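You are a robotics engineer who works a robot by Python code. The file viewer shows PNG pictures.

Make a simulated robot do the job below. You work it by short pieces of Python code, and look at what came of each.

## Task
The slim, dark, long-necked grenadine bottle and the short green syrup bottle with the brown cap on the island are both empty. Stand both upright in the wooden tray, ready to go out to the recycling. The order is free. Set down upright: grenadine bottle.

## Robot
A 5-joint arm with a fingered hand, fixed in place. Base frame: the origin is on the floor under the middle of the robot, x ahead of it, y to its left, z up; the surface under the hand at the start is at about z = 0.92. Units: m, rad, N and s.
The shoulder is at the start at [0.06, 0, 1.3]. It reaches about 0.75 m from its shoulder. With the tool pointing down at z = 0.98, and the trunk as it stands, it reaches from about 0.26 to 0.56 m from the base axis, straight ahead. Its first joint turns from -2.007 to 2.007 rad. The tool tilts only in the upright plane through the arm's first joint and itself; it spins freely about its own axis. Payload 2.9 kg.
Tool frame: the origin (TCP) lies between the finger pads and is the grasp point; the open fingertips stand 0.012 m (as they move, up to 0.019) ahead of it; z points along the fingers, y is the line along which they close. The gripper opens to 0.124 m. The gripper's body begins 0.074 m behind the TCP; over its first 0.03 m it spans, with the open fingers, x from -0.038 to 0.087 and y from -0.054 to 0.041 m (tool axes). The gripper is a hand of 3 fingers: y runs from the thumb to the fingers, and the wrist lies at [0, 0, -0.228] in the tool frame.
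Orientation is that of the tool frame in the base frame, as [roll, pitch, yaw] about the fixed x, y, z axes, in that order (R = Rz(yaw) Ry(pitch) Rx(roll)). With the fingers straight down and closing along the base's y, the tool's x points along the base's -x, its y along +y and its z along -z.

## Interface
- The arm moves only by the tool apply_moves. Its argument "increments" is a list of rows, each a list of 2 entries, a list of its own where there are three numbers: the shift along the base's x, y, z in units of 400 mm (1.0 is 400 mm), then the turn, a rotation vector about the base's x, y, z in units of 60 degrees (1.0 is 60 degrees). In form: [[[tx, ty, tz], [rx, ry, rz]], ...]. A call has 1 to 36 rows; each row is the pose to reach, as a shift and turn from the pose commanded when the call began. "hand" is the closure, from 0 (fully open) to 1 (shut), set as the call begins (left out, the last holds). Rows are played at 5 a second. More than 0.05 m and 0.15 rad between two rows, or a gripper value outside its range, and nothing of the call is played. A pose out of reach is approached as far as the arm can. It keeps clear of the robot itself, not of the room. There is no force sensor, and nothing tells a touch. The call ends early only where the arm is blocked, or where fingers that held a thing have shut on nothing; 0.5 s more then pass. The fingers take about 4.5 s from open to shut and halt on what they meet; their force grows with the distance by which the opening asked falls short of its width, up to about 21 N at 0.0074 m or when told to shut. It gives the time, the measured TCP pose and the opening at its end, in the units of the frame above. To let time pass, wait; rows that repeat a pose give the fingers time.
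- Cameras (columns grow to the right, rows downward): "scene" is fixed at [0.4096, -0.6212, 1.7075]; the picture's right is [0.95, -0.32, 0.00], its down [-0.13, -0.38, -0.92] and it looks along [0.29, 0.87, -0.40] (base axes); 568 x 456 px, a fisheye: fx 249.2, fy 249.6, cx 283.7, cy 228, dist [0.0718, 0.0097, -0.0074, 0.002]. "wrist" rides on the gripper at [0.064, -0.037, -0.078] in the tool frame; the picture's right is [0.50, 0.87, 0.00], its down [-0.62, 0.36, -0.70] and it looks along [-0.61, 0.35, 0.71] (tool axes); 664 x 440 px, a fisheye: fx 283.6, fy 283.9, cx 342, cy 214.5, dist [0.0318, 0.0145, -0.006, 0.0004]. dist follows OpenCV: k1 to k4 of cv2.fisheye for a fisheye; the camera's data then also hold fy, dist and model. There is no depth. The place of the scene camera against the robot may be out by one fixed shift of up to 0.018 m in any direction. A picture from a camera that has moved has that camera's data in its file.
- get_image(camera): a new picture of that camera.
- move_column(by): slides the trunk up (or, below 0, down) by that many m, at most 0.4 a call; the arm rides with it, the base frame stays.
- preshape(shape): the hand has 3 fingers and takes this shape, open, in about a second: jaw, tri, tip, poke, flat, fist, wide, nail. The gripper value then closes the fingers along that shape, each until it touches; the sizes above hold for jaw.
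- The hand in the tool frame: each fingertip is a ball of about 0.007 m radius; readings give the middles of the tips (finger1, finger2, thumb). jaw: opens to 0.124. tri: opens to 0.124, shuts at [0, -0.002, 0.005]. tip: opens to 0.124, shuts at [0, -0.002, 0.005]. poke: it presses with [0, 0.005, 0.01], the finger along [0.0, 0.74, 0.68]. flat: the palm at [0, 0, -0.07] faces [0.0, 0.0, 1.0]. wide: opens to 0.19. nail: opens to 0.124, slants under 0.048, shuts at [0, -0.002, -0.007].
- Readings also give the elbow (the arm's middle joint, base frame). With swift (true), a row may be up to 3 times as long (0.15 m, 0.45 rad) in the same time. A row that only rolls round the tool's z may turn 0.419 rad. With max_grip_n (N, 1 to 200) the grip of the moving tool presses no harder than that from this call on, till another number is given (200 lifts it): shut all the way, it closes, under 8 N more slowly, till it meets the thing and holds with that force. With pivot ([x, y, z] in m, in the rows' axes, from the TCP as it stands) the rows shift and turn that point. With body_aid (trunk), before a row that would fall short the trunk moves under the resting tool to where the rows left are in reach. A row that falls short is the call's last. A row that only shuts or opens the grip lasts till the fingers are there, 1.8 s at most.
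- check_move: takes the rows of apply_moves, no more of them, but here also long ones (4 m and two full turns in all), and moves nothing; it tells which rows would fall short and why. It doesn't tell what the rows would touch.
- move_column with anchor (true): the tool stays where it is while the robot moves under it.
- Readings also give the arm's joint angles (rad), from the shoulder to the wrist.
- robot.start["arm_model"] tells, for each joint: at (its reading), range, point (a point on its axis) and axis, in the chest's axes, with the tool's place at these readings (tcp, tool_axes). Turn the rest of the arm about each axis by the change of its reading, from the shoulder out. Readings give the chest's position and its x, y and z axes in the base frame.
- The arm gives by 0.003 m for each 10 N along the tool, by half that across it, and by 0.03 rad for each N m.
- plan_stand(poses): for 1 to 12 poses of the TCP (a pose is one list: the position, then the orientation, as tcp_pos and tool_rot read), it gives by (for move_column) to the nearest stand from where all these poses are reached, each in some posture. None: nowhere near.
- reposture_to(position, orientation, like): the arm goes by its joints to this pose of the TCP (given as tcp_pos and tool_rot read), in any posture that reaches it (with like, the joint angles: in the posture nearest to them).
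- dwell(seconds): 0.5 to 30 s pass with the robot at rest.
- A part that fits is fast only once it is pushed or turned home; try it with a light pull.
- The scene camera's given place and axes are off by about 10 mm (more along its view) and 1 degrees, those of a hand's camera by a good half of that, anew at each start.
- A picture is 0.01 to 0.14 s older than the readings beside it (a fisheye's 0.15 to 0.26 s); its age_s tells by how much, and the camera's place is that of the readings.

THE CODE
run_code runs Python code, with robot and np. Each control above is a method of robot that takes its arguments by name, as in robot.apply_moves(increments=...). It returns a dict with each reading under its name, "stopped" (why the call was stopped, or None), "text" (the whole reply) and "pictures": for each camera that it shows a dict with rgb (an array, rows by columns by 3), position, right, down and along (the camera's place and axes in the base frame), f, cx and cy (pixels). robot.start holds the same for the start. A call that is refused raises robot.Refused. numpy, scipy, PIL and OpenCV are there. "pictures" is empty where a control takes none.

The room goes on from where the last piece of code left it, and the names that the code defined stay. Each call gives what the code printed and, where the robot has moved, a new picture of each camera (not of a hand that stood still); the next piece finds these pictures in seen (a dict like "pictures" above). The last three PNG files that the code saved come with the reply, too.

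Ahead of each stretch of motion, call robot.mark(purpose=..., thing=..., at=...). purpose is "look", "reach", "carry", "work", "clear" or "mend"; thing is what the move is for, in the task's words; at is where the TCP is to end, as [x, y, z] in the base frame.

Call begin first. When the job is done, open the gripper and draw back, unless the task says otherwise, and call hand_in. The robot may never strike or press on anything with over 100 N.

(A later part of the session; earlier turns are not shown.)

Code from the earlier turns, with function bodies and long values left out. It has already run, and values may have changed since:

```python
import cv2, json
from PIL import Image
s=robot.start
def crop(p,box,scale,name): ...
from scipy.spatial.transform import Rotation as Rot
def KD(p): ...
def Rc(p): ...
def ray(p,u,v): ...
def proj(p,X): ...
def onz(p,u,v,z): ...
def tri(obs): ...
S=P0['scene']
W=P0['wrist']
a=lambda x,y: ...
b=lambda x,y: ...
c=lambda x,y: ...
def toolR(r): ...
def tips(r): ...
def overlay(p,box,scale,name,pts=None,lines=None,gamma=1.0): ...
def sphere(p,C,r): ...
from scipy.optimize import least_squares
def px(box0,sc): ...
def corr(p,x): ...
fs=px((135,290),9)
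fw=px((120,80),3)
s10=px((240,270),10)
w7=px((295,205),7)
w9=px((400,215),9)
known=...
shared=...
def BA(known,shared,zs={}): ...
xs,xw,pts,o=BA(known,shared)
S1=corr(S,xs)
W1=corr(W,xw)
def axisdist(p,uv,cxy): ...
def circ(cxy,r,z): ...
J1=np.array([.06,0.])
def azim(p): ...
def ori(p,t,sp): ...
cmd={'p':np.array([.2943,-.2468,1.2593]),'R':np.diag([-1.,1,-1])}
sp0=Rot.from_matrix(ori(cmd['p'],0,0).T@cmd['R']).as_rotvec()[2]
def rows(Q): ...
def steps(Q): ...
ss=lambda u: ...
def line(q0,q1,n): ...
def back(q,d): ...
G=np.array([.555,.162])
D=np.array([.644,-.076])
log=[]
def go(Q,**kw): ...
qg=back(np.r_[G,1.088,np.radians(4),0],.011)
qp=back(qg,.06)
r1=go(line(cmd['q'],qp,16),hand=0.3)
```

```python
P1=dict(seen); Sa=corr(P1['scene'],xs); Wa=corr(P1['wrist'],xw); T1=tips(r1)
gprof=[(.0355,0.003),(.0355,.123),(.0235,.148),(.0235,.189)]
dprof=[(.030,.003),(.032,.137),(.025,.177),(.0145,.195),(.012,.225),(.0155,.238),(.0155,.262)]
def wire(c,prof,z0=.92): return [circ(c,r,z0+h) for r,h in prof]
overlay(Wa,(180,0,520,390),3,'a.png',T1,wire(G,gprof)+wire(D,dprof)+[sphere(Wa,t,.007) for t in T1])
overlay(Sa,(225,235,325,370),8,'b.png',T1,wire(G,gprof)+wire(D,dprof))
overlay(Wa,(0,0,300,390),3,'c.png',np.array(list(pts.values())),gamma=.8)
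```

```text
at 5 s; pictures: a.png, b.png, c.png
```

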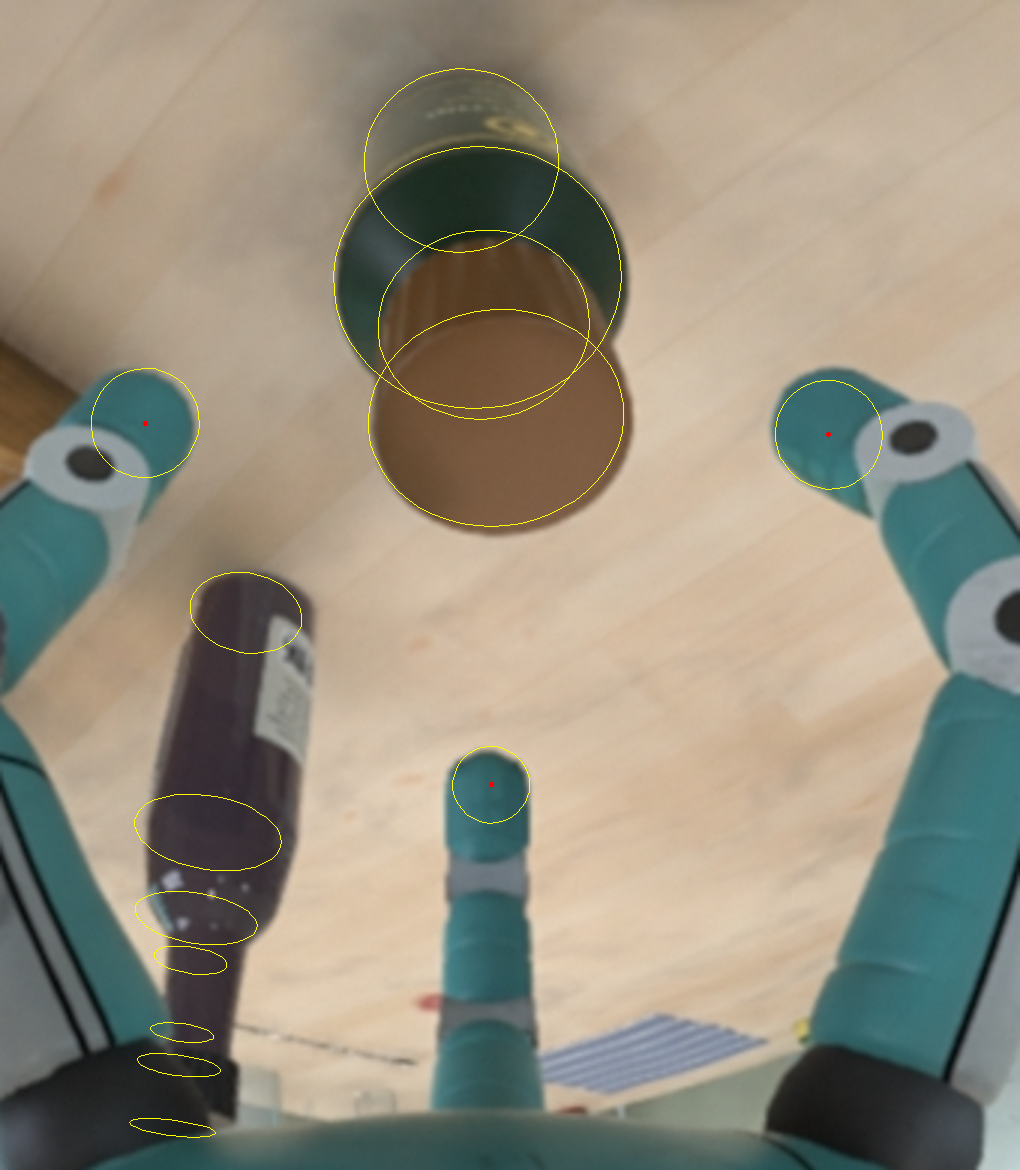

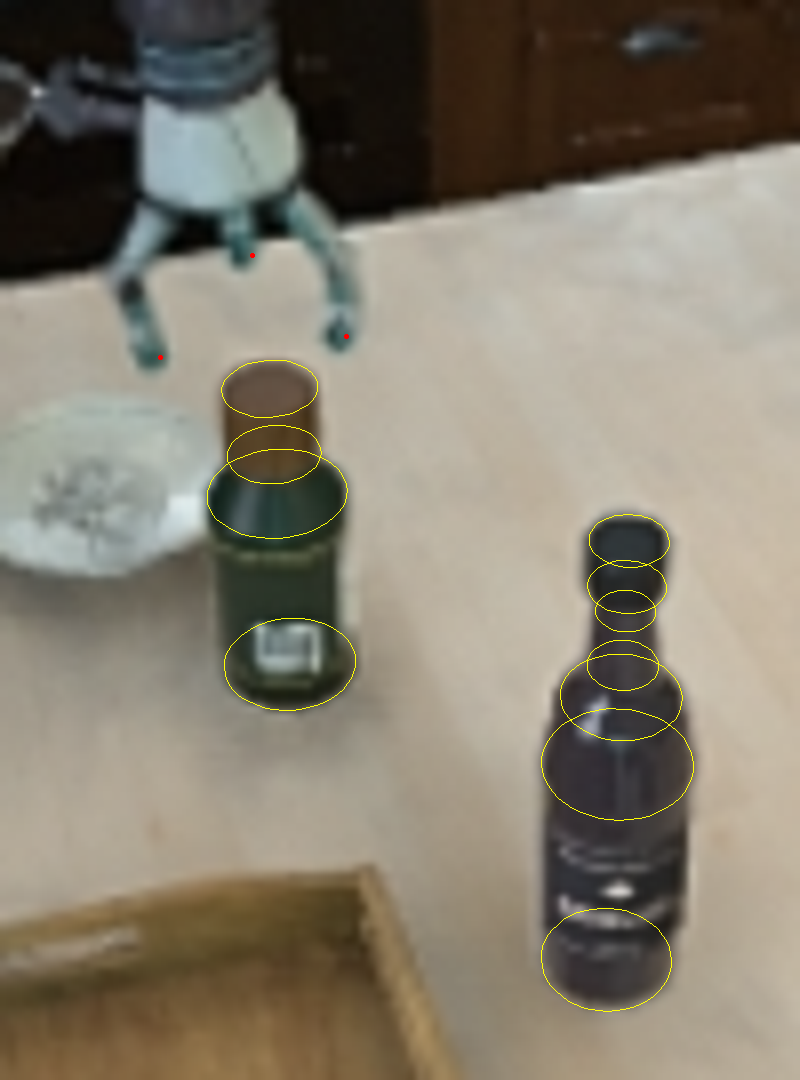

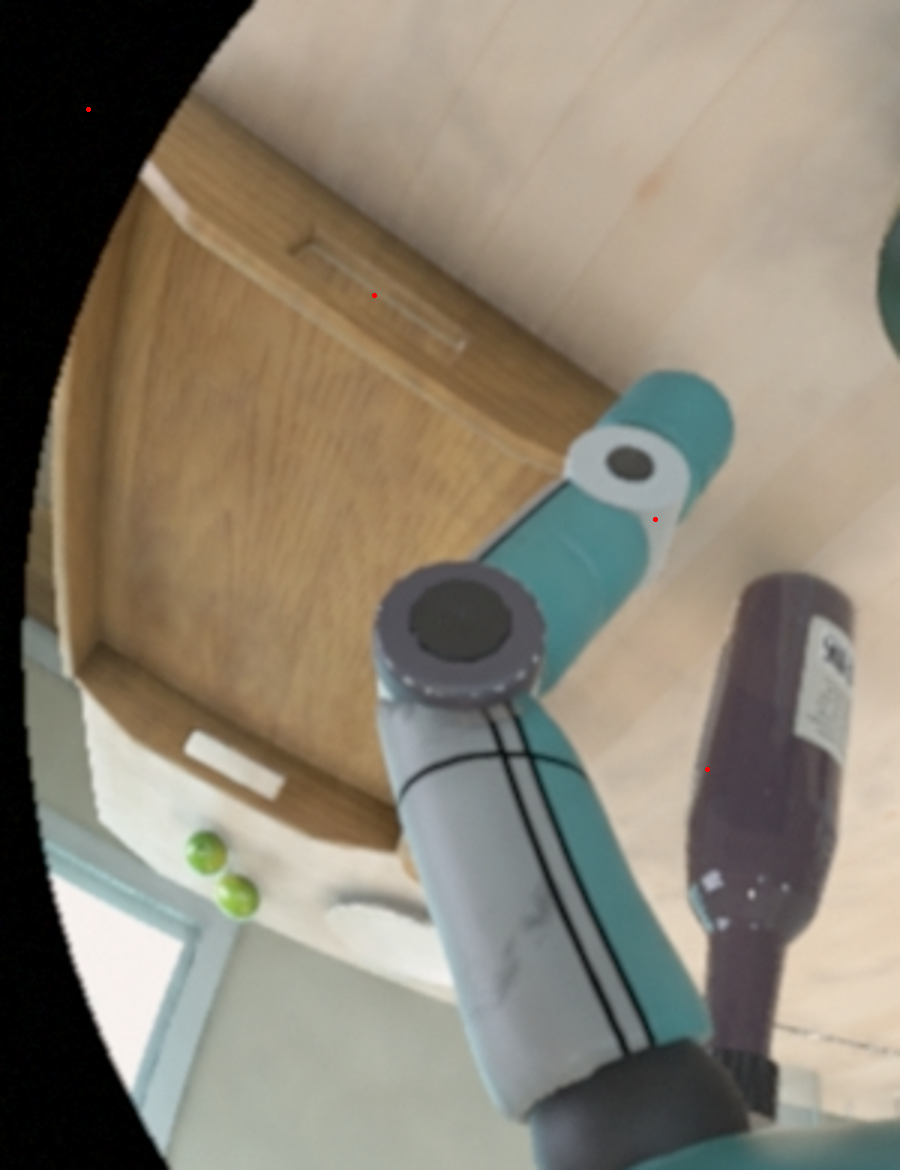

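```python
fa=px((180,0),3); fb=px((225,235),8); fc=px((0,0),3)
S_1,W_1=P1['scene'],P1['wrist']
known+=[('S',S_1,T1[0],fb(242,255),.5),('S',S_1,T1[1],fb(339,337),.5),('S',S_1,T1[2],fb(152,357),.5),
        ('W',W_1,T1[2],fa(139,424),1.5),('W',W_1,T1[0],fa(828,422),1.5),('W',W_1,T1[1],fa(487,791),1.5)]
shared['slot'].append(('W',W_1,fc(378,291)))
shared['spot']=[('S',S,a(421,592)),('W',W,fw(966,363)),('W',W_1,fa(110,186))]
shared['red']=[('S',S,(459.5,371.5)),('W',W_1,fa(434,1002))]
# silhouette pairs (left,right) of the upright bottles
pairs={'G':[('S',S,s10(128,140),s10(248,137)),('S',S,s10(110,275),s10(283,265)),('W',W,w9(338,745),w9(535,695)),('W',W,w9(268,660),w9(560,590)),('W',W,w9(188,275),w9(440,205)),('W',W_1,fa(337,280),fa(629,280))],
 'D':[('S',S,s10(583,325),s10(685,325)),('S',S,s10(592,420),s10(670,420)),('S',S,s10(529,600),s10(717,600)),('S',S,s10(531,840),s10(697,850)),('W',W,w7(150,175),w7(342,170)),('W',W,w7(125,380),w7(351,380)),
      ('W',W_1,fa(199,597),fa(315,618)),('W',W_1,fa(148,822),fa(297,842)),('W',W_1,fa(167,950),fa(245,962)),('W',W_1,fa(169,1020),fa(233,1032))]}
capG=[('W',W_1,fa(*q)) for q in[(372,428),(633,420),(497,535),(500,316),(410,505),(595,497)]]
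def BA2():
    names=list(shared); X0=[tri([(corr(p,xs if k=='S' else xw),*uv) for k,p,uv in shared[n]])[0] for n in names]
    def res(x):
        cx={'S':x[:6],'W':x[6:12]}; r=[]; C={'G':x[12:14],'D':x[14:16]}; rc=x[16]
        r+=list(x[:6]/np.array([.011,.011,.015,.012,.012,.012])); r+=list(x[6:12]/np.array([.003,.003,.006,.007,.007,.007]))
        for k,p,X,uv,sg in known: r+=list((proj(corr(p,cx[k]),X)[0]-uv)/sg)
        for i,n in enumerate(names):
            X=x[17+3*i:20+3*i]
            for k,p,uv in shared[n]: r+=list((proj(corr(p,cx[k]),X)[0]-uv)/(.6 if k=='S' else 1))
            if n=='gcap':
                r+=list((X[:2]-C['G'])/.0005)
                for k,p,uv in capG: r.append((np.linalg.norm(onz(corr(p,cx[k]),*uv,X[2])[:2]-X[:2])-rc)/.0007)
        for n in pairs:
            for k,p,u1,u2 in pairs[n]:
                q=corr(p,cx[k]); r.append((axisdist(q,u1,C[n])[0]+axisdist(q,u2,C[n])[0])/2/.0015)
        return np.array(r)
    o=least_squares(res,np.r_[xs,xw,G,D,.0235,np.ravel(X0)],loss='soft_l1')
    return o,{n:o.x[17+3*i:20+3*i] for i,n in enumerate(names)}
o,pts2=BA2(); print(o.x[:17]); print(pts2); print(o.fun.round(1))
```

```text
[-0.0056  0.0116  0.0002 -0.0101  0.0036  0.0172 -0.0002  0.0034 -0.0069
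 -0.0007 -0.0004  0.0011  0.5583  0.1613  0.649  -0.0732  0.0242]
{'trayfar': array([ 0.5479, -0.0272,  0.9689]), 'traynear': array([ 0.2469, -0.0271,  0.9729]), 'gcap': array([0.5583, 0.1614, 1.1073]), 'wcap': array([0.314 , 0.5006, 1.1799]), 'barcode': array([0.5493, 0.1259, 0.9687]), 'logo': array([ 0.6354, -0.1076,  1.0092]), 'slot': array([ 0.3989, -0.0231,  0.9553]), 'glass': array([0.4327, 0.5358, 1.0963]), 'glassneck': array([0.4344, 0.5386, 1.0185]), 'spot': array([0.4634, 0.0672, 0.9229]), 'red': array([ 1.1361, -0.4187,  0.9238])}
[-0.5  1.1  0.  -0.8  0.3  1.4 -0.1  1.1 -1.2 -0.1 -0.1  0.2  0.2  0.5
 -1.1  0.1  0.1 -0.7 -1.6 -0.  -0.2 -0.2  0.7  0.2  0.2  0.3 -0.4 -0.6
  0.1  0.4  0.2 -0.1 -0.1  2.4  0.6 -1.1 -0.  -0.2 -0.1 -0.1 -0.   0.
  0.   0.  -0.3  0.1 -0.5 -0.2 -0.   0.2  0.2  0.3  0.1 -0.1 -0.2 -0.3
 -0.4 -0.2 -0.4 -0.1  0.   0.1  0.   0.  -0.  -0.6 -0.3 -0.4  0.1 -0.
  0.4 -0.3  0.2  0.3  0.1  0.   0.1  0.   0.1  0.1  0.1  0.   0.5  0.
 -8.7  0.8 -0.5 -1.2 -0.3  0.8  1.   1.1 -0.5  0.2 -0.2 -0.1  0.2 -0.8
  0.3  0.2  0.5  0.  -0.4 -0.5 -0.3  0.3  0.   0.7]
at 5 s; pictures: none, as the robot has not moved
```

```python
shared['spot'].pop(1); shared.pop('red')
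o,pts2=BA2(); print(o.x[:17]); print(pts2); print(o.fun.round(1))
xs,xw=o.x[:6],o.x[6:12]; G=o.x[12:14].copy(); D=o.x[14:16].copy()
Sa=corr(P1['scene'],xs); Wa=corr(P1['wrist'],xw); W1=corr(W,xw)
gprof=[(.0355,0.003),(.036,.121),(.024,.146),(.024,.187)]
dprof=[(.030,.003),(.032,.135),(.025,.175),(.0145,.193),(.012,.225),(.0155,.236),(.0155,.259)]
overlay(Wa,(180,0,520,390),3,'a.png',T1,wire(G,gprof)+wire(D,dprof)+[sphere(Wa,t,.007) for t in T1])
overlay(Sa,(225,235,325,370),8,'b.png',T1,wire(G,gprof)+wire(D,dprof))
overlay(W1,(295,205,495,365),5,'c.png',None,wire(G,gprof)+wire(D,dprof))
```

```text
[-0.0066  0.009   0.0002 -0.0118  0.0031  0.0114 -0.0002  0.0036 -0.0067
  0.001   0.0001  0.0019  0.5582  0.1614  0.6493 -0.0732  0.0242]
{'trayfar': array([ 0.5493, -0.0254,  0.9663]), 'traynear': array([ 0.2466, -0.0234,  0.967 ]), 'gcap': array([0.5582, 0.1615, 1.1073]), 'wcap': array([0.3132, 0.493 , 1.1814]), 'barcode': array([0.5502, 0.1277, 0.9666]), 'logo': array([ 0.6371, -0.1062,  1.0072]), 'slot': array([ 0.399 , -0.0231,  0.9546]), 'glass': array([0.4313, 0.5306, 1.0974]), 'glassneck': array([0.4332, 0.534 , 1.0197]), 'spot': array([0.4644, 0.0669, 0.9227])}
[-0.6  0.8  0.  -1.   0.3  1.  -0.1  1.2 -1.1  0.1  0.   0.3  0.3  0.4
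 -1.1  0.3 -0.  -0.6 -1.7 -0.  -0.1 -0.3  0.7  0.3  0.5  0.4 -0.2 -0.3
  0.3  0.3 -0.  -0.2 -0.   2.3  0.6 -0.9 -0.  -0.  -0.  -0.   0.1 -0.3
 -0.1 -0.2 -0.3  0.1 -0.4  0.2  0.   0.1  0.2  0.3  0.1 -0.2 -0.2 -0.2
 -0.3 -0.2 -0.3 -0.   0.   0.1  0.1  0.1 -0.  -0.2 -0.1 -0.1 -0.3 -0.1
  0.2 -0.2  0.3  0.3  0.   0.   0.1  0.   0.   0.   0.   0.   0.6 -0.1
 -0.2 -0.2 -0.4  0.1 -0.2 -0.1  0.4 -0.7  0.5  0.3  0.2 -0.6 -0.1 -0.2
 -0.4  0.2 -0.1  0.6]
at 5 s; pictures: a.png, b.png, c.png
```

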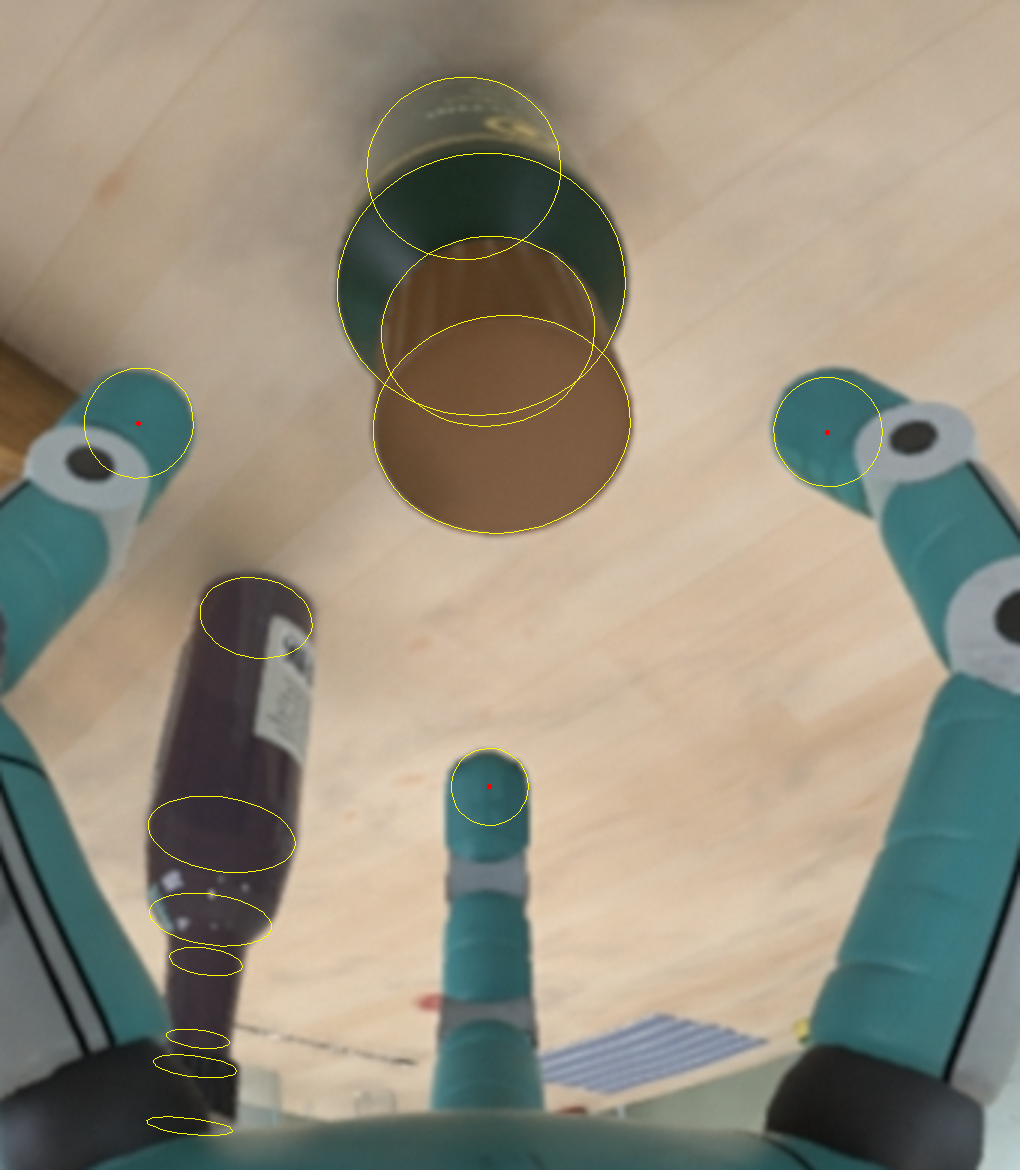

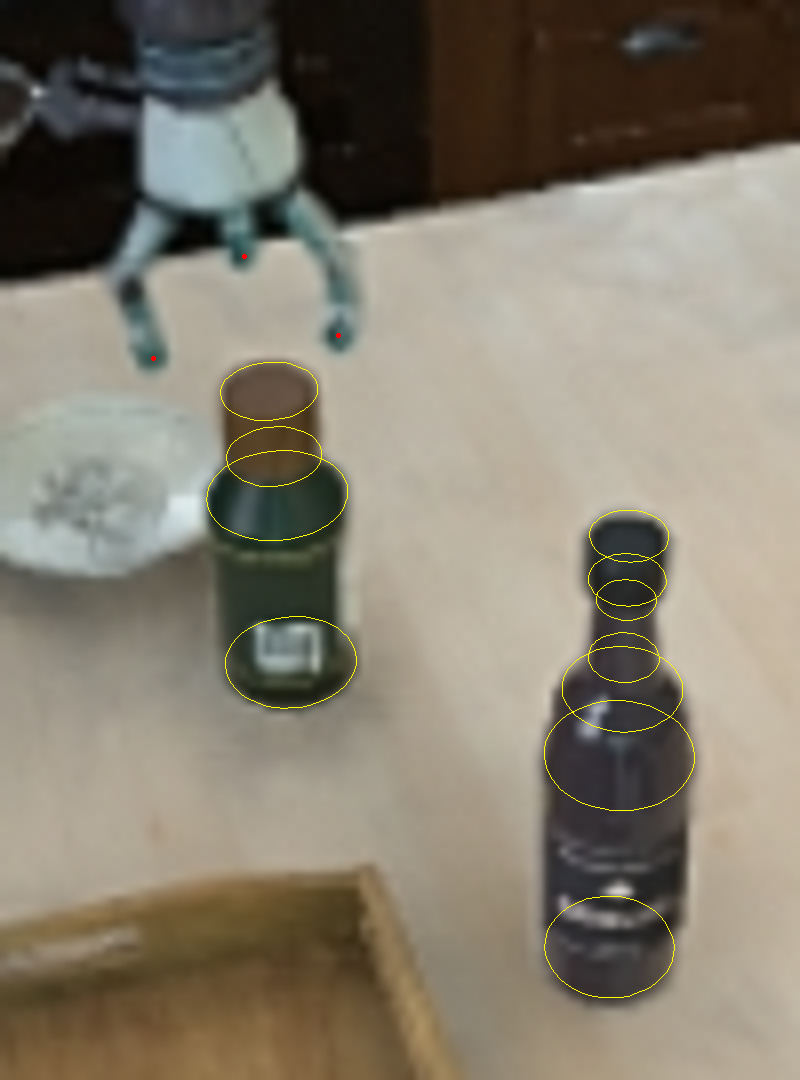

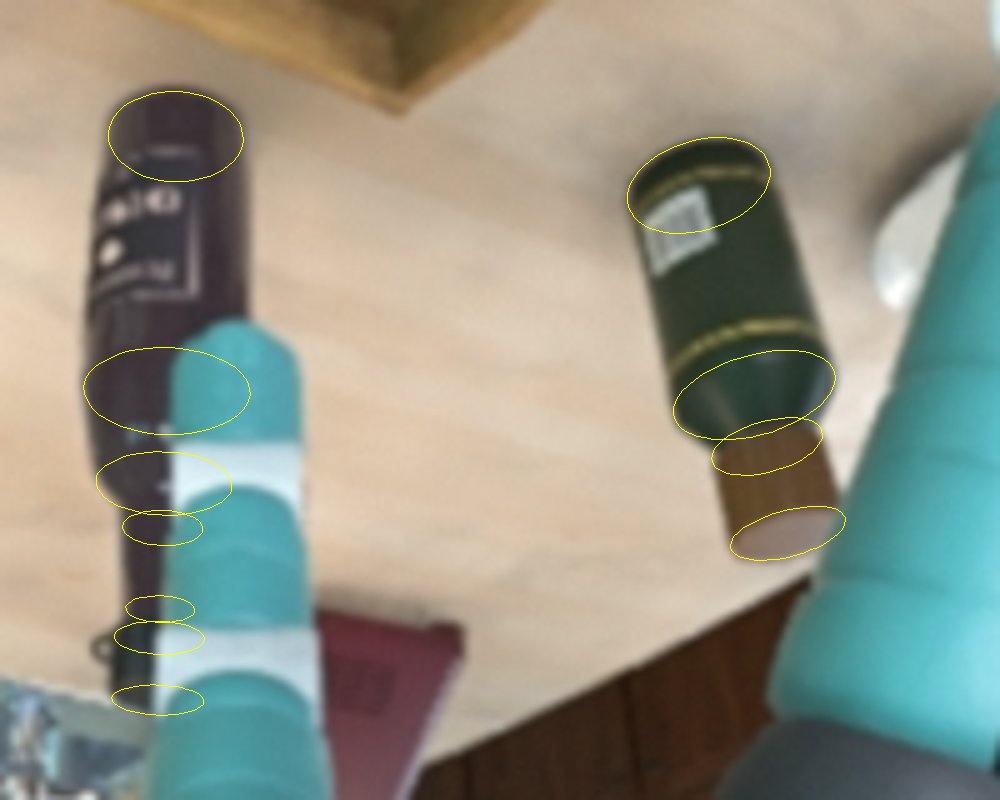

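```python
qg=back(np.r_[G+np.array([.0005,-.0005]),1.084,np.radians(4),0],.005)
robot.mark(purpose='reach',thing='green syrup bottle',at=[float(v) for v in qg[:3]])
r2=go(line(cmd['q'],qg,5))
if r2['stopped'] is None and np.linalg.norm(np.array(r2['tcp_pos'])-qg[:3])<.004:
    r3=go([qg],hand=1.0)
```

```text
steps (np.float64(0.02081136354768148), 0.0012220046056391713)
t: 5.9
tcp_pos: [0.5558, 0.1611, 1.0868]
tool_rot: [3.072, 0.002, 1.889]
finger_gap: 0.0849
shape: jaw
fingertips: [[0.0426, 0.0255, 0.0047], [-0.0429, 0.0251, 0.0049], [0.0003, -0.051, 0.0049]]
joint angles: [-0.311, 1.189, 0.0, 0.813, 0.0, 1.068, -0.005]
elbow: [0.33, 0.086, 1.3788]
joints allow a turn about the tool's z of: [2.967, -2.967]
trunk travel left (down, up): [-0.841, 0.149]
chest position: [0.0016, 0.0018, 1.3007]
chest axes: [[1.0, 0.0, -0.0012], [0.0, 1.0, -0.0018], [0.0012, 0.0018, 1.0]]
cmd [0.5584 0.1608 1.089  0.0698 0.    ] err [-0.0026  0.0003 -0.0022] [-0.002  -0.0004  0.006 ]
steps (np.float64(0.0), 0.0)
t: 8.4
tcp_pos: [0.5559, 0.161, 1.0872]
tool_rot: [3.073, 0.002, 1.887]
finger_gap: 0.0501
shape: jaw
fingertips: [[0.0168, 0.0097, 0.003], [-0.0183, 0.0103, 0.0037], [0.0006, -0.039, 0.0043]]
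joint angles: [-0.311, 1.189, 0.0, 0.813, 0.0, 1.068, -0.005]
elbow: [0.3316, 0.086, 1.3809]
joints allow a turn about the tool's z of: [2.967, -2.967]
trunk travel left (down, up): [-0.841, 0.149]
chest position: [0.0016, 0.0017, 1.3007]
chest axes: [[1.0, 0.0, -0.0012], [0.0, 1.0, -0.0018], [0.0012, 0.0018, 1.0]]
cmd [0.5584 0.1608 1.089  0.0698 0.    ] err [-0.0025  0.0002 -0.0018] [-0.0023  0.0005  0.004 ]
at 8 s; pictures: scene, wrist
```

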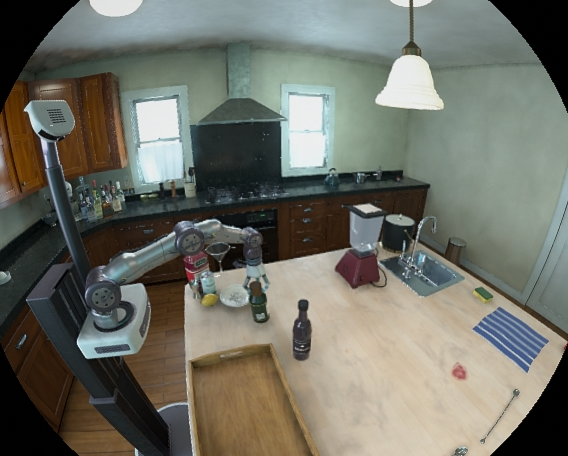

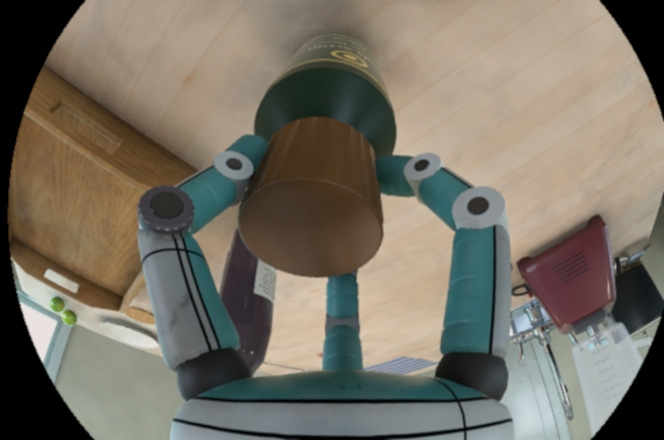

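```python
P2=dict(seen); Sb=corr(P2['scene'],xs); Wb=corr(P2['wrist'],xw); T2=tips(r3)
overlay(Wb,(200,0,480,300),4,'a.png',T2,wire(G,gprof),gamma=.7)
overlay(Sb,(225,235,325,370),8,'b.png',T2,wire(G,gprof))
print(r2['pictures'].keys())
if 'wrist' in r2['pictures']: overlay(corr(r2['pictures']['wrist'],xw),(200,0,480,300),4,'c.png',tips(r2),wire(G,gprof),gamma=.7)
```

```text
dict_keys([])
at 8 s; pictures: a.png, b.png
```

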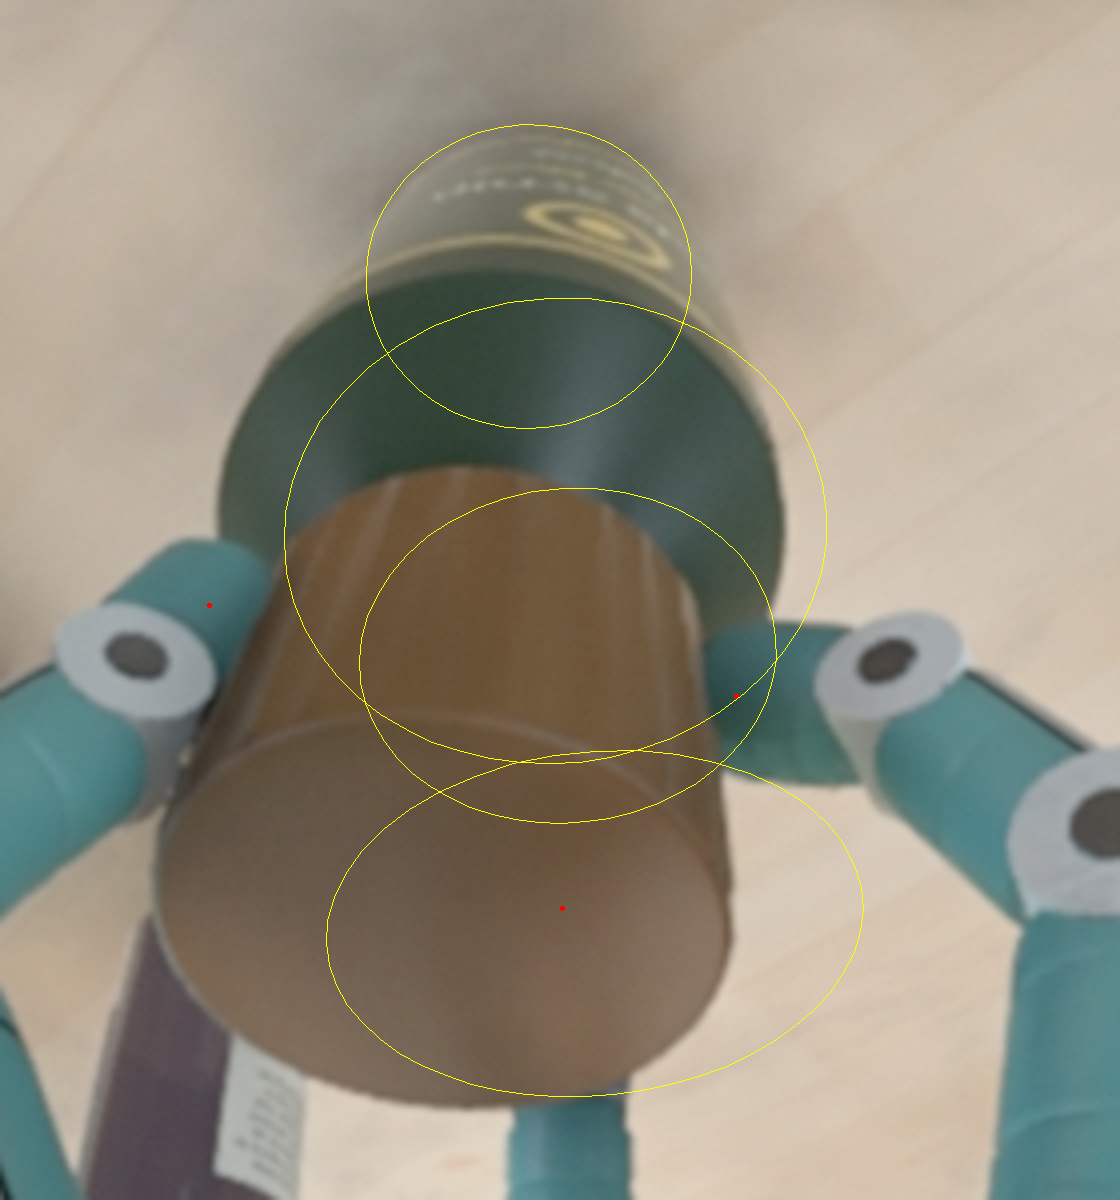

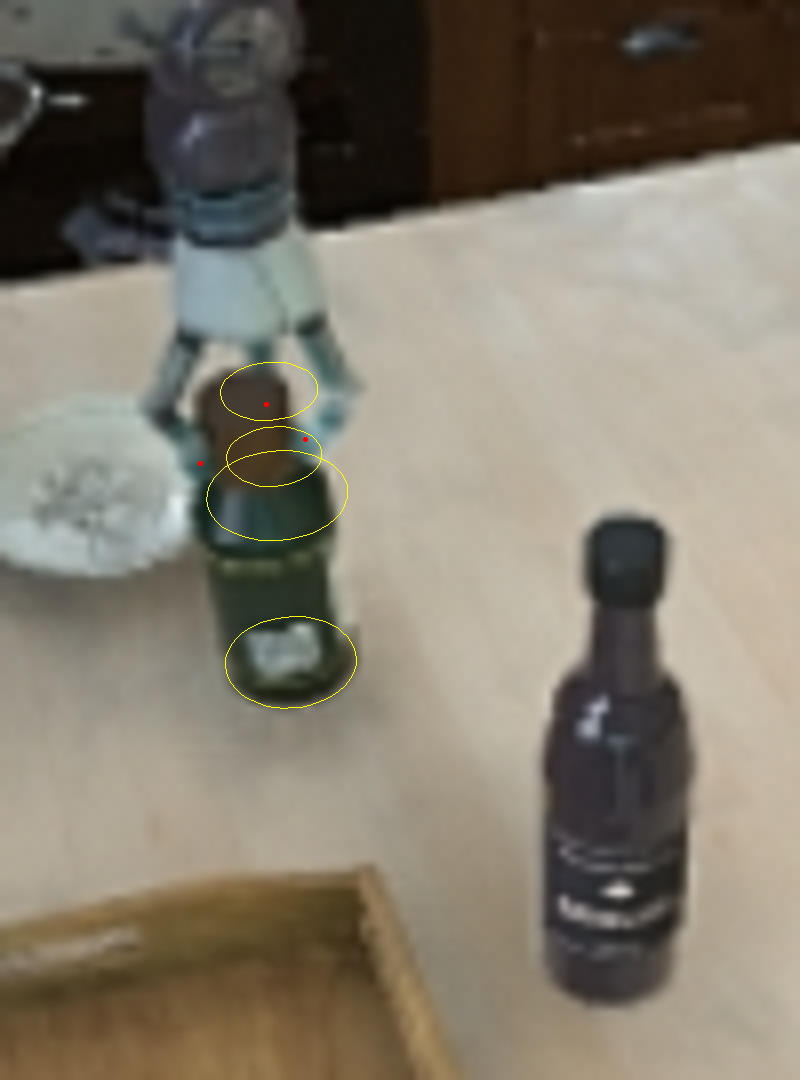

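```python
def wire3(top,ax,prof):
    H=prof[-1][1]; e1=np.cross(ax,[0,1,0]); e1/=np.linalg.norm(e1); e2=np.cross(ax,e1); t=np.linspace(0,2*np.pi,60)
    return [top-ax*(H-h)+r*(np.outer(np.cos(t),e1)+np.outer(np.sin(t),e2)) for r,h in prof]
def fitpose(top0,ax0,rings,sil=[]):
    # rings: (cam,uv,depth below top,radius,sigma); sil: (cam,uv1,uv2,sigma)
    def un(x): ax=np.r_[x[3:5],1.]; return x[:3],ax/np.linalg.norm(ax)
    def res(x):
        top,ax=un(x); r=[]
        for p,uv,dp,rad,sg in rings:
            C=top-ax*dp; d=ray(p,*uv); X=p['position']+d*((C-p['position'])@ax)/(d@ax); r.append((np.linalg.norm(X-C)-rad)/sg)
        for p,u1,u2,sg in sil:
            e=0
            for uv in(u1,u2):
                n=np.cross(ray(p,*uv),ax); n/=np.linalg.norm(n); e+=(top-p['position'])@n
            r.append(e/2/sg)
        return np.array(r)
    o=least_squares(res,np.r_[top0,ax0[:2]/ax0[2]]); print('res',o.fun.round(1)); return un(o.x)
f4=px((200,0),4)
rings=[(Wb,f4(*q),0,.0242,.0004) for q in[(155,880),(400,716),(733,940),(470,1108),(240,1040),(640,1068),(620,770),(250,752)]]
rings+=[(Wb,f4(*q),.066,.036,.001) for q in[(218,520),(786,535),(500,272)]]
rings+=[(Wb,f4(530,126),.184,.0355,.0015),(Sb,fb(290,708),.184,.0355,.002)]
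top,ax=fitpose(np.r_[G,1.107],np.array([0,0,1.]),rings,[(Sb,fb(225,670),fb(355,655),.0015),(Sb,fb(195,400),fb(291,392),.0015),(Wb,f4(380,215),f4(675,215),.002)])
R=toolR(r3); print(top,ax,'tool:',R.T@(top-r3['tcp_pos']),R.T@ax,'base',top-.187*ax)
overlay(Wb,(200,0,480,300),4,'a.png',T2,wire3(top,ax,gprof),gamma=.7)
```

```text
res [-0.3 -0.  -0.1 -0.2  0.6 -0.1 -0.1  0.1 -0.7  1.3  0.2 -0.   1.1  0.3
  0.4 -0.2]
[0.5446 0.1555 1.1106] [-0.0722 -0.0332  0.9968] tool: [-0.0018 -0.0108 -0.0241] [-0.0111 -0.0104 -0.9999] base [0.5581 0.1617 0.9241]
at 8 s; pictures: a.png
```

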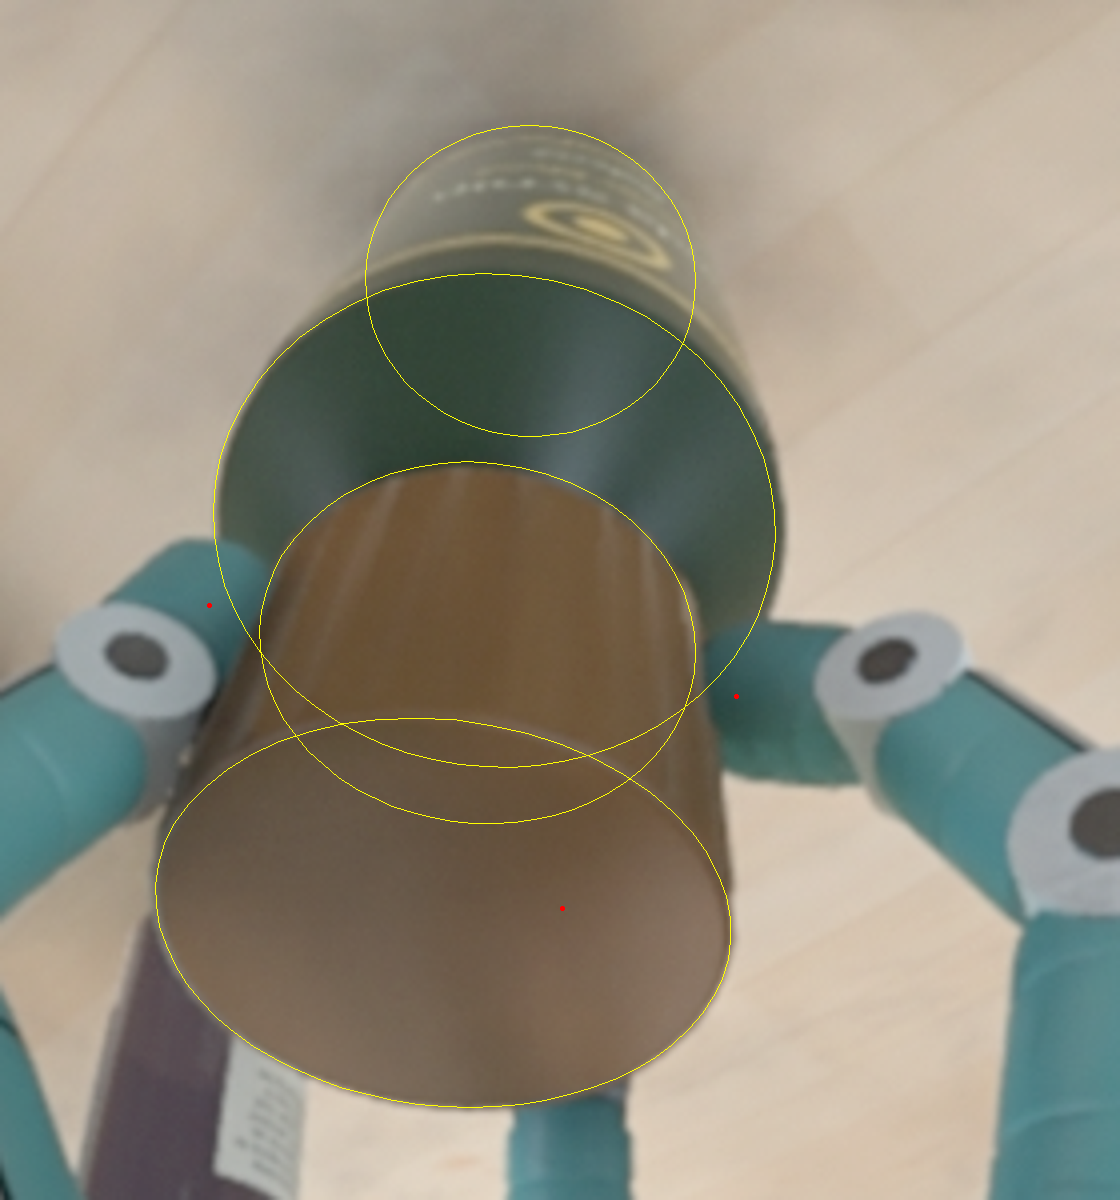

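```python
gt,ga=R.T@(top-r3['tcp_pos']),R.T@ax
from math import comb
def bez(Ps,n):
    Ps=np.array(Ps); m=len(Ps)-1
    return [sum(comb(m,k)*u**k*(1-u)**(m-k)*Ps[k] for k in range(m+1)) for u in ss((np.arange(n)+1)/n)]
q0=cmd['q'].copy(); tl=np.radians(-.4)
qe=np.array([.385,-.14,1.113,tl,0])
Q=bez([q0,q0+[-.005,-.003,.13,0,0],qe+[0,0,.13,0,0],qe],20)
ck=robot.check_move(increments=rows(Q))['text']; print(ck)
if ck.startswith('every'):
    robot.mark(purpose='carry',thing='green syrup bottle',at=[.385,-.14,1.091])
    r4=go(Q)
```

```text
every row is in reach
fingertips at the last pose, as now bent (base frame): [[0.401, -0.128, 1.11], [0.387, -0.16, 1.11], [0.349, -0.124, 1.109]]
steps (np.float64(0.03871188396535442), 0.0857685836052194)
t: 13.6
tcp_pos: [0.3857, -0.1391, 1.1119]
tool_rot: [-3.134, 0.0, 1.164]
finger_gap: 0.0496
shape: jaw
fingertips: [[0.0183, 0.0102, 0.003], [-0.0183, 0.0103, 0.0037], [0.0006, -0.039, 0.0043]]
joint angles: [0.407, 0.656, 0.0, 1.915, 0.0, 0.579, 0.002]
elbow: [0.2484, -0.0776, 1.5124]
joints allow a turn about the tool's z of: [2.967, -2.967]
trunk travel left (down, up): [-0.841, 0.149]
chest position: [0.0004, 0.0015, 1.2994]
chest axes: [[1.0, 0.0, -0.0007], [0.0, 1.0, -0.0005], [0.0007, 0.0005, 1.0]]
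cmd [ 0.385 -0.14   1.113 -0.007  0.   ] err [ 0.0007  0.0009 -0.0011] [ 0.0002  0.0006 -0.    ]
at 14 s; pictures: scene, wrist
```

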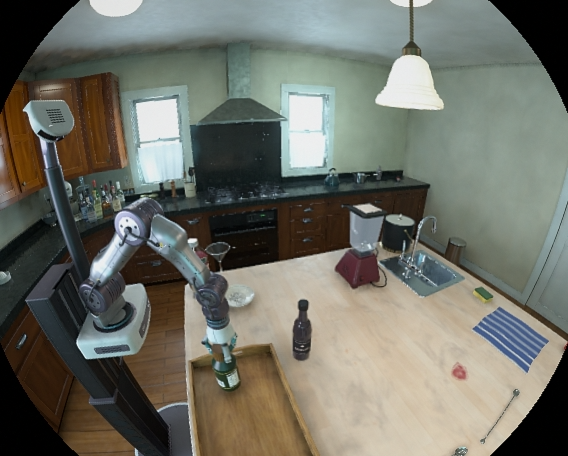

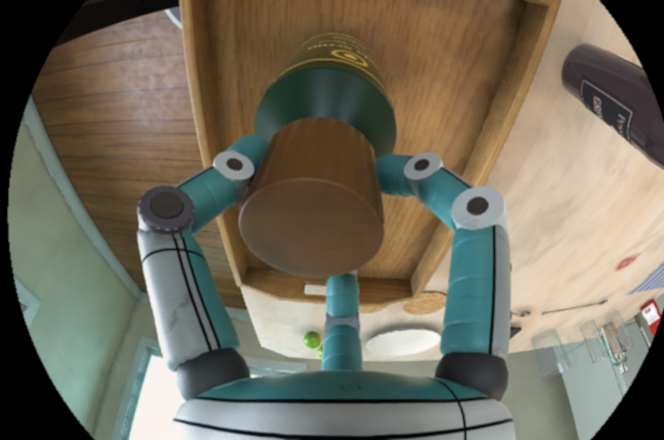

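```python
P3=dict(seen); Sc=corr(P3['scene'],xs); Wc=corr(P3['wrist'],xw)
def ortho(p,z,xr,yr,res=.001):
    X,Y=np.meshgrid(np.arange(*xr,res),np.arange(*yr,res)); uv=proj(p,np.c_[X.ravel(),Y.ravel(),np.full(X.size,z)]).astype(np.float32)
    return cv2.remap(p['rgb'],uv[:,0].reshape(X.shape),uv[:,1].reshape(X.shape),cv2.INTER_CUBIC)
xr,yr=(.22,.70),(-.5,.02)
Image.fromarray(np.hstack([ortho(p,.928,xr,yr) for p in(W1,Wc,Wa)])).save('a.png')
def hp(im):
    g=np.log(im.astype(np.float32).mean(2)+5); return cv2.GaussianBlur(g,(0,0),1.2)-cv2.GaussianBlur(g,(0,0),6)
def sweep(p,q,xr,yr,zs=np.arange(.912,.945,.001)):
    sc=[np.corrcoef(hp(ortho(p,z,xr,yr)).ravel(),hp(ortho(q,z,xr,yr)).ravel())[0,1] for z in zs]; i=np.argmax(sc); return round(zs[i],4),round(sc[i],2)
R=toolR(r4); tp=r4['tcp_pos']+R@gt
overlay(Wc,(160,0,664,320),3,'b.png',tips(r4),wire3(tp,R@ga,gprof)+wire(D,dprof),gamma=.8)
overlay(Sc,(180,290,330,410),7,'c.png',tips(r4),wire3(tp,R@ga,gprof))
print('base',tp-.187*R@ga,R@ga)
```

```text
base [ 0.3765 -0.1348  0.9491] [-0.007  -0.0091  0.9999]
at 14 s; pictures: a.png, b.png, c.png
```

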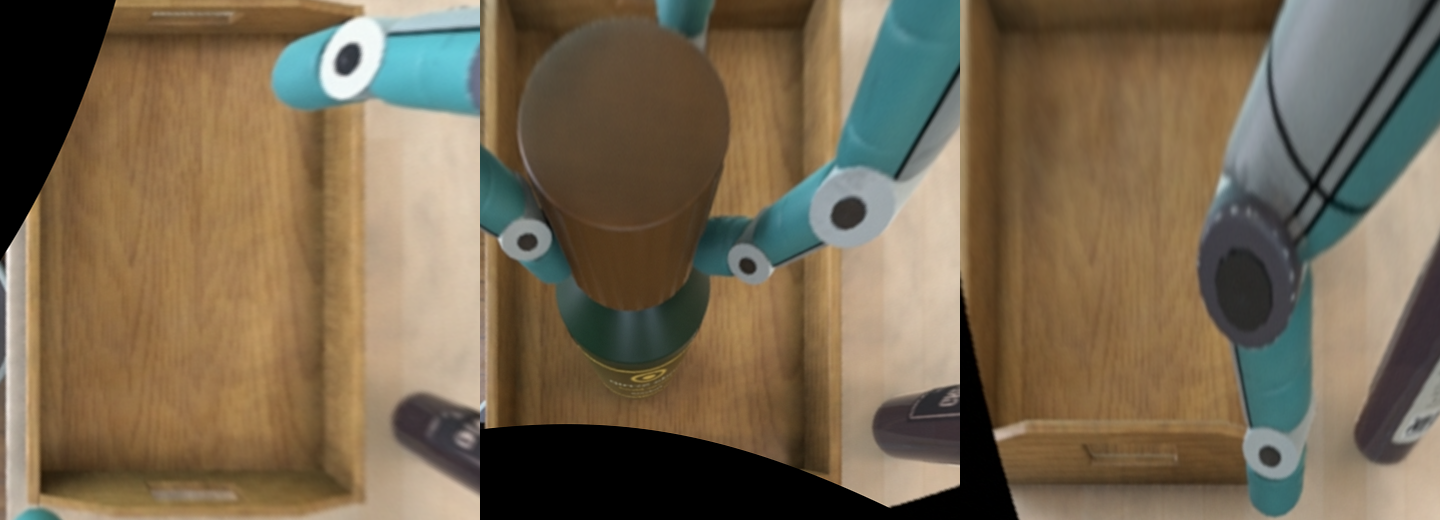

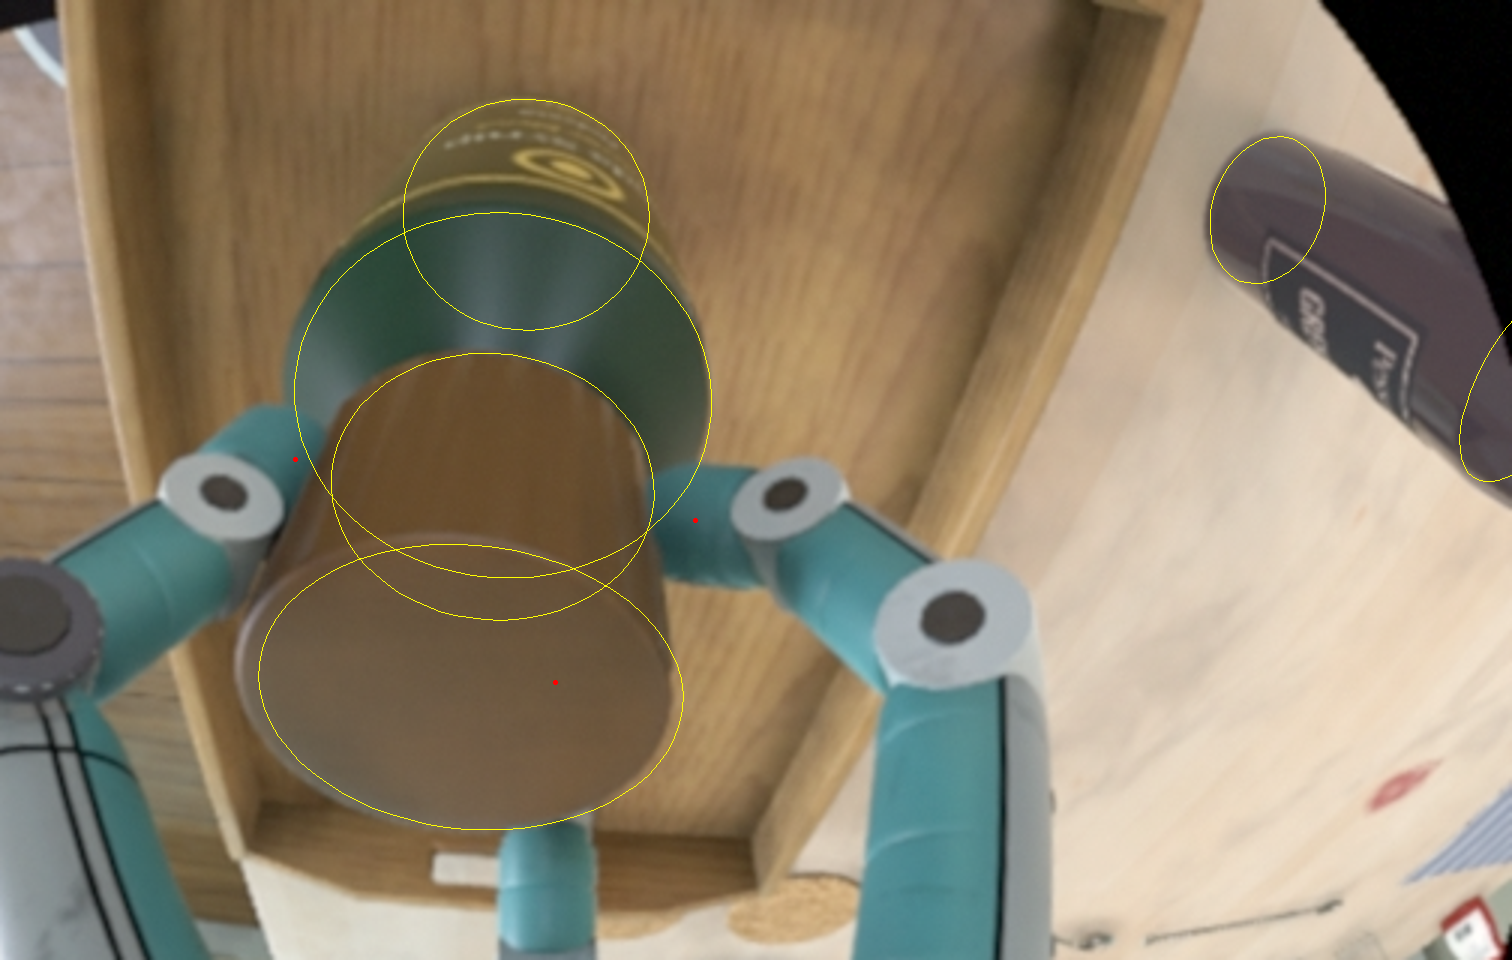

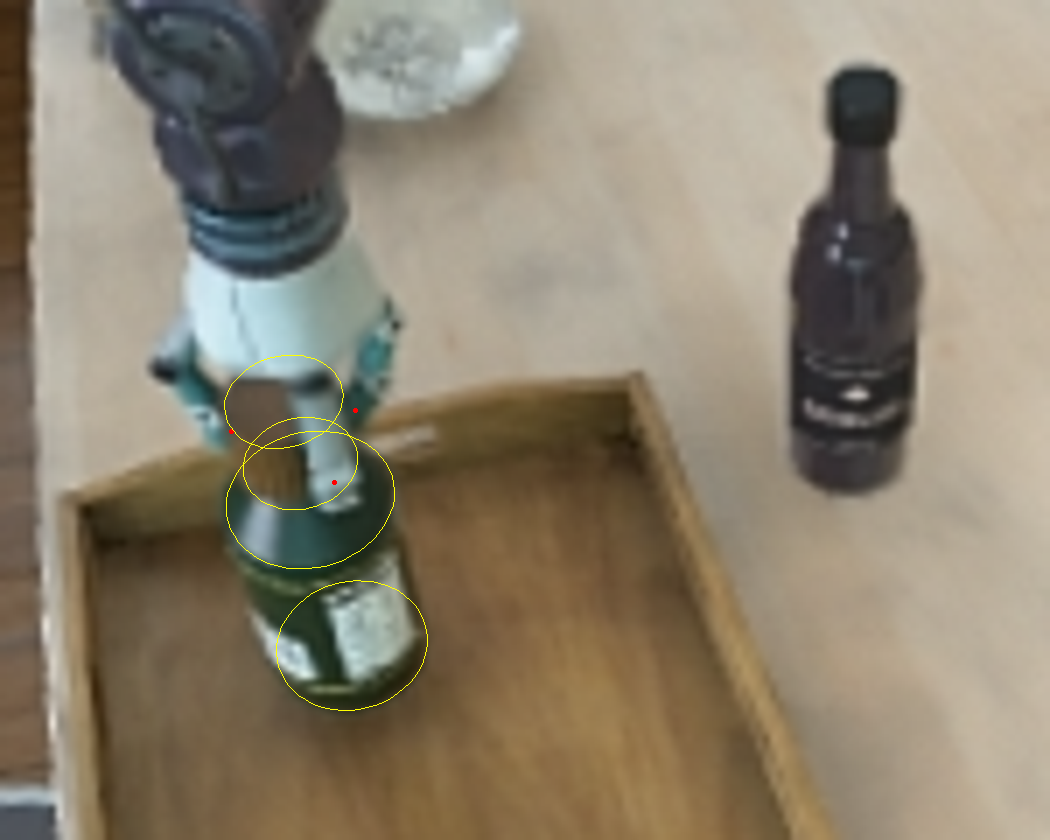

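```python
for nm,p,q,xr,yr in[('0-c',W1,Wc,(.445,.52),(-.20,-.07)),('0-c',W1,Wc,(.275,.33),(-.14,-.085)),('0-a',W1,Wa,(.29,.45),(-.3,-.09)),('0-a',W1,Wa,(.29,.45),(-.44,-.3)),('0-a',W1,Wa,(.29,.37),(-.2,-.09)),('0-a',W1,Wa,(.37,.46),(-.2,-.09)),('a-c',Wa,Wc,(.43,.48),(-.14,-.085)),('a-c',Wa,Wc,(.275,.33),(-.14,-.085)),
   ('S-0',corr(S,xs),W1,(.29,.5),(-.33,-.06)),
   ('table 0-c',W1,Wc,(.60,.72),(-.3,-.15)),('table 0-a',W1,Wa,(.36,.49),(.03,.14))]:
    print(nm,sweep(p,q,xr,yr))
for r,p in[(s,W),(r1,P1['wrist']),(r3,P2['wrist']),(r4,P3['wrist'])]:
    print(toolR(r).T@(p['position']-r['tcp_pos']),toolR(r).T@p['along'])
```

```text
0-c (np.float64(0.932), np.float64(0.7))
0-c (np.float64(0.931), np.float64(0.94))
0-a (np.float64(0.928), np.float64(0.92))
0-a (np.float64(0.928), np.float64(0.18))
0-a (np.float64(0.929), np.float64(0.92))
0-a (np.float64(0.929), np.float64(0.93))
a-c (np.float64(0.928), np.float64(0.92))
a-c (np.float64(0.925), np.float64(0.87))
S-0 (np.float64(0.932), np.float64(0.76))
table 0-c (np.float64(0.935), np.float64(0.28))
table 0-a (np.float64(0.921), np.float64(0.01))
[ 0.0631 -0.0364 -0.0768] [-0.6082  0.3525  0.7112]
[ 0.0638 -0.0366 -0.0789] [-0.6073  0.3498  0.7134]
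[ 0.063  -0.0357 -0.0783] [-0.6067  0.352   0.7127]
[ 0.0635 -0.0379 -0.0793] [-0.6085  0.349   0.7128]
at 14 s; pictures: none, as the robot has not moved
```

```python
q1=cmd['q']+[0,0,-.0215,0,0]
r5=go(line(cmd['q'],q1,5))
```

```text
steps (np.float64(0.006364000000000036), 0.0)
t: 15.1
tcp_pos: [0.3854, -0.1397, 1.0918]
tool_rot: [-3.132, 0.0, 1.164]
finger_gap: 0.0495
shape: jaw
fingertips: [[0.0183, 0.0102, 0.003], [-0.0183, 0.0103, 0.0037], [0.0006, -0.039, 0.0043]]
joint angles: [0.405, 0.71, 0.0, 1.92, 0.0, 0.522, 0.002]
elbow: [0.262, -0.0855, 1.5012]
joints allow a turn about the tool's z of: [2.967, -2.967]
trunk travel left (down, up): [-0.841, 0.149]
chest position: [0.0002, 0.0015, 1.2995]
chest axes: [[1.0, 0.0, -0.0006], [0.0, 1.0, -0.0005], [0.0006, 0.0005, 1.0]]
cmd [ 0.385  -0.14    1.0915 -0.007   0.    ] err [0.0004 0.0003 0.0003] [ 0.001   0.0024 -0.    ]
at 15 s; pictures: scene, wrist
```

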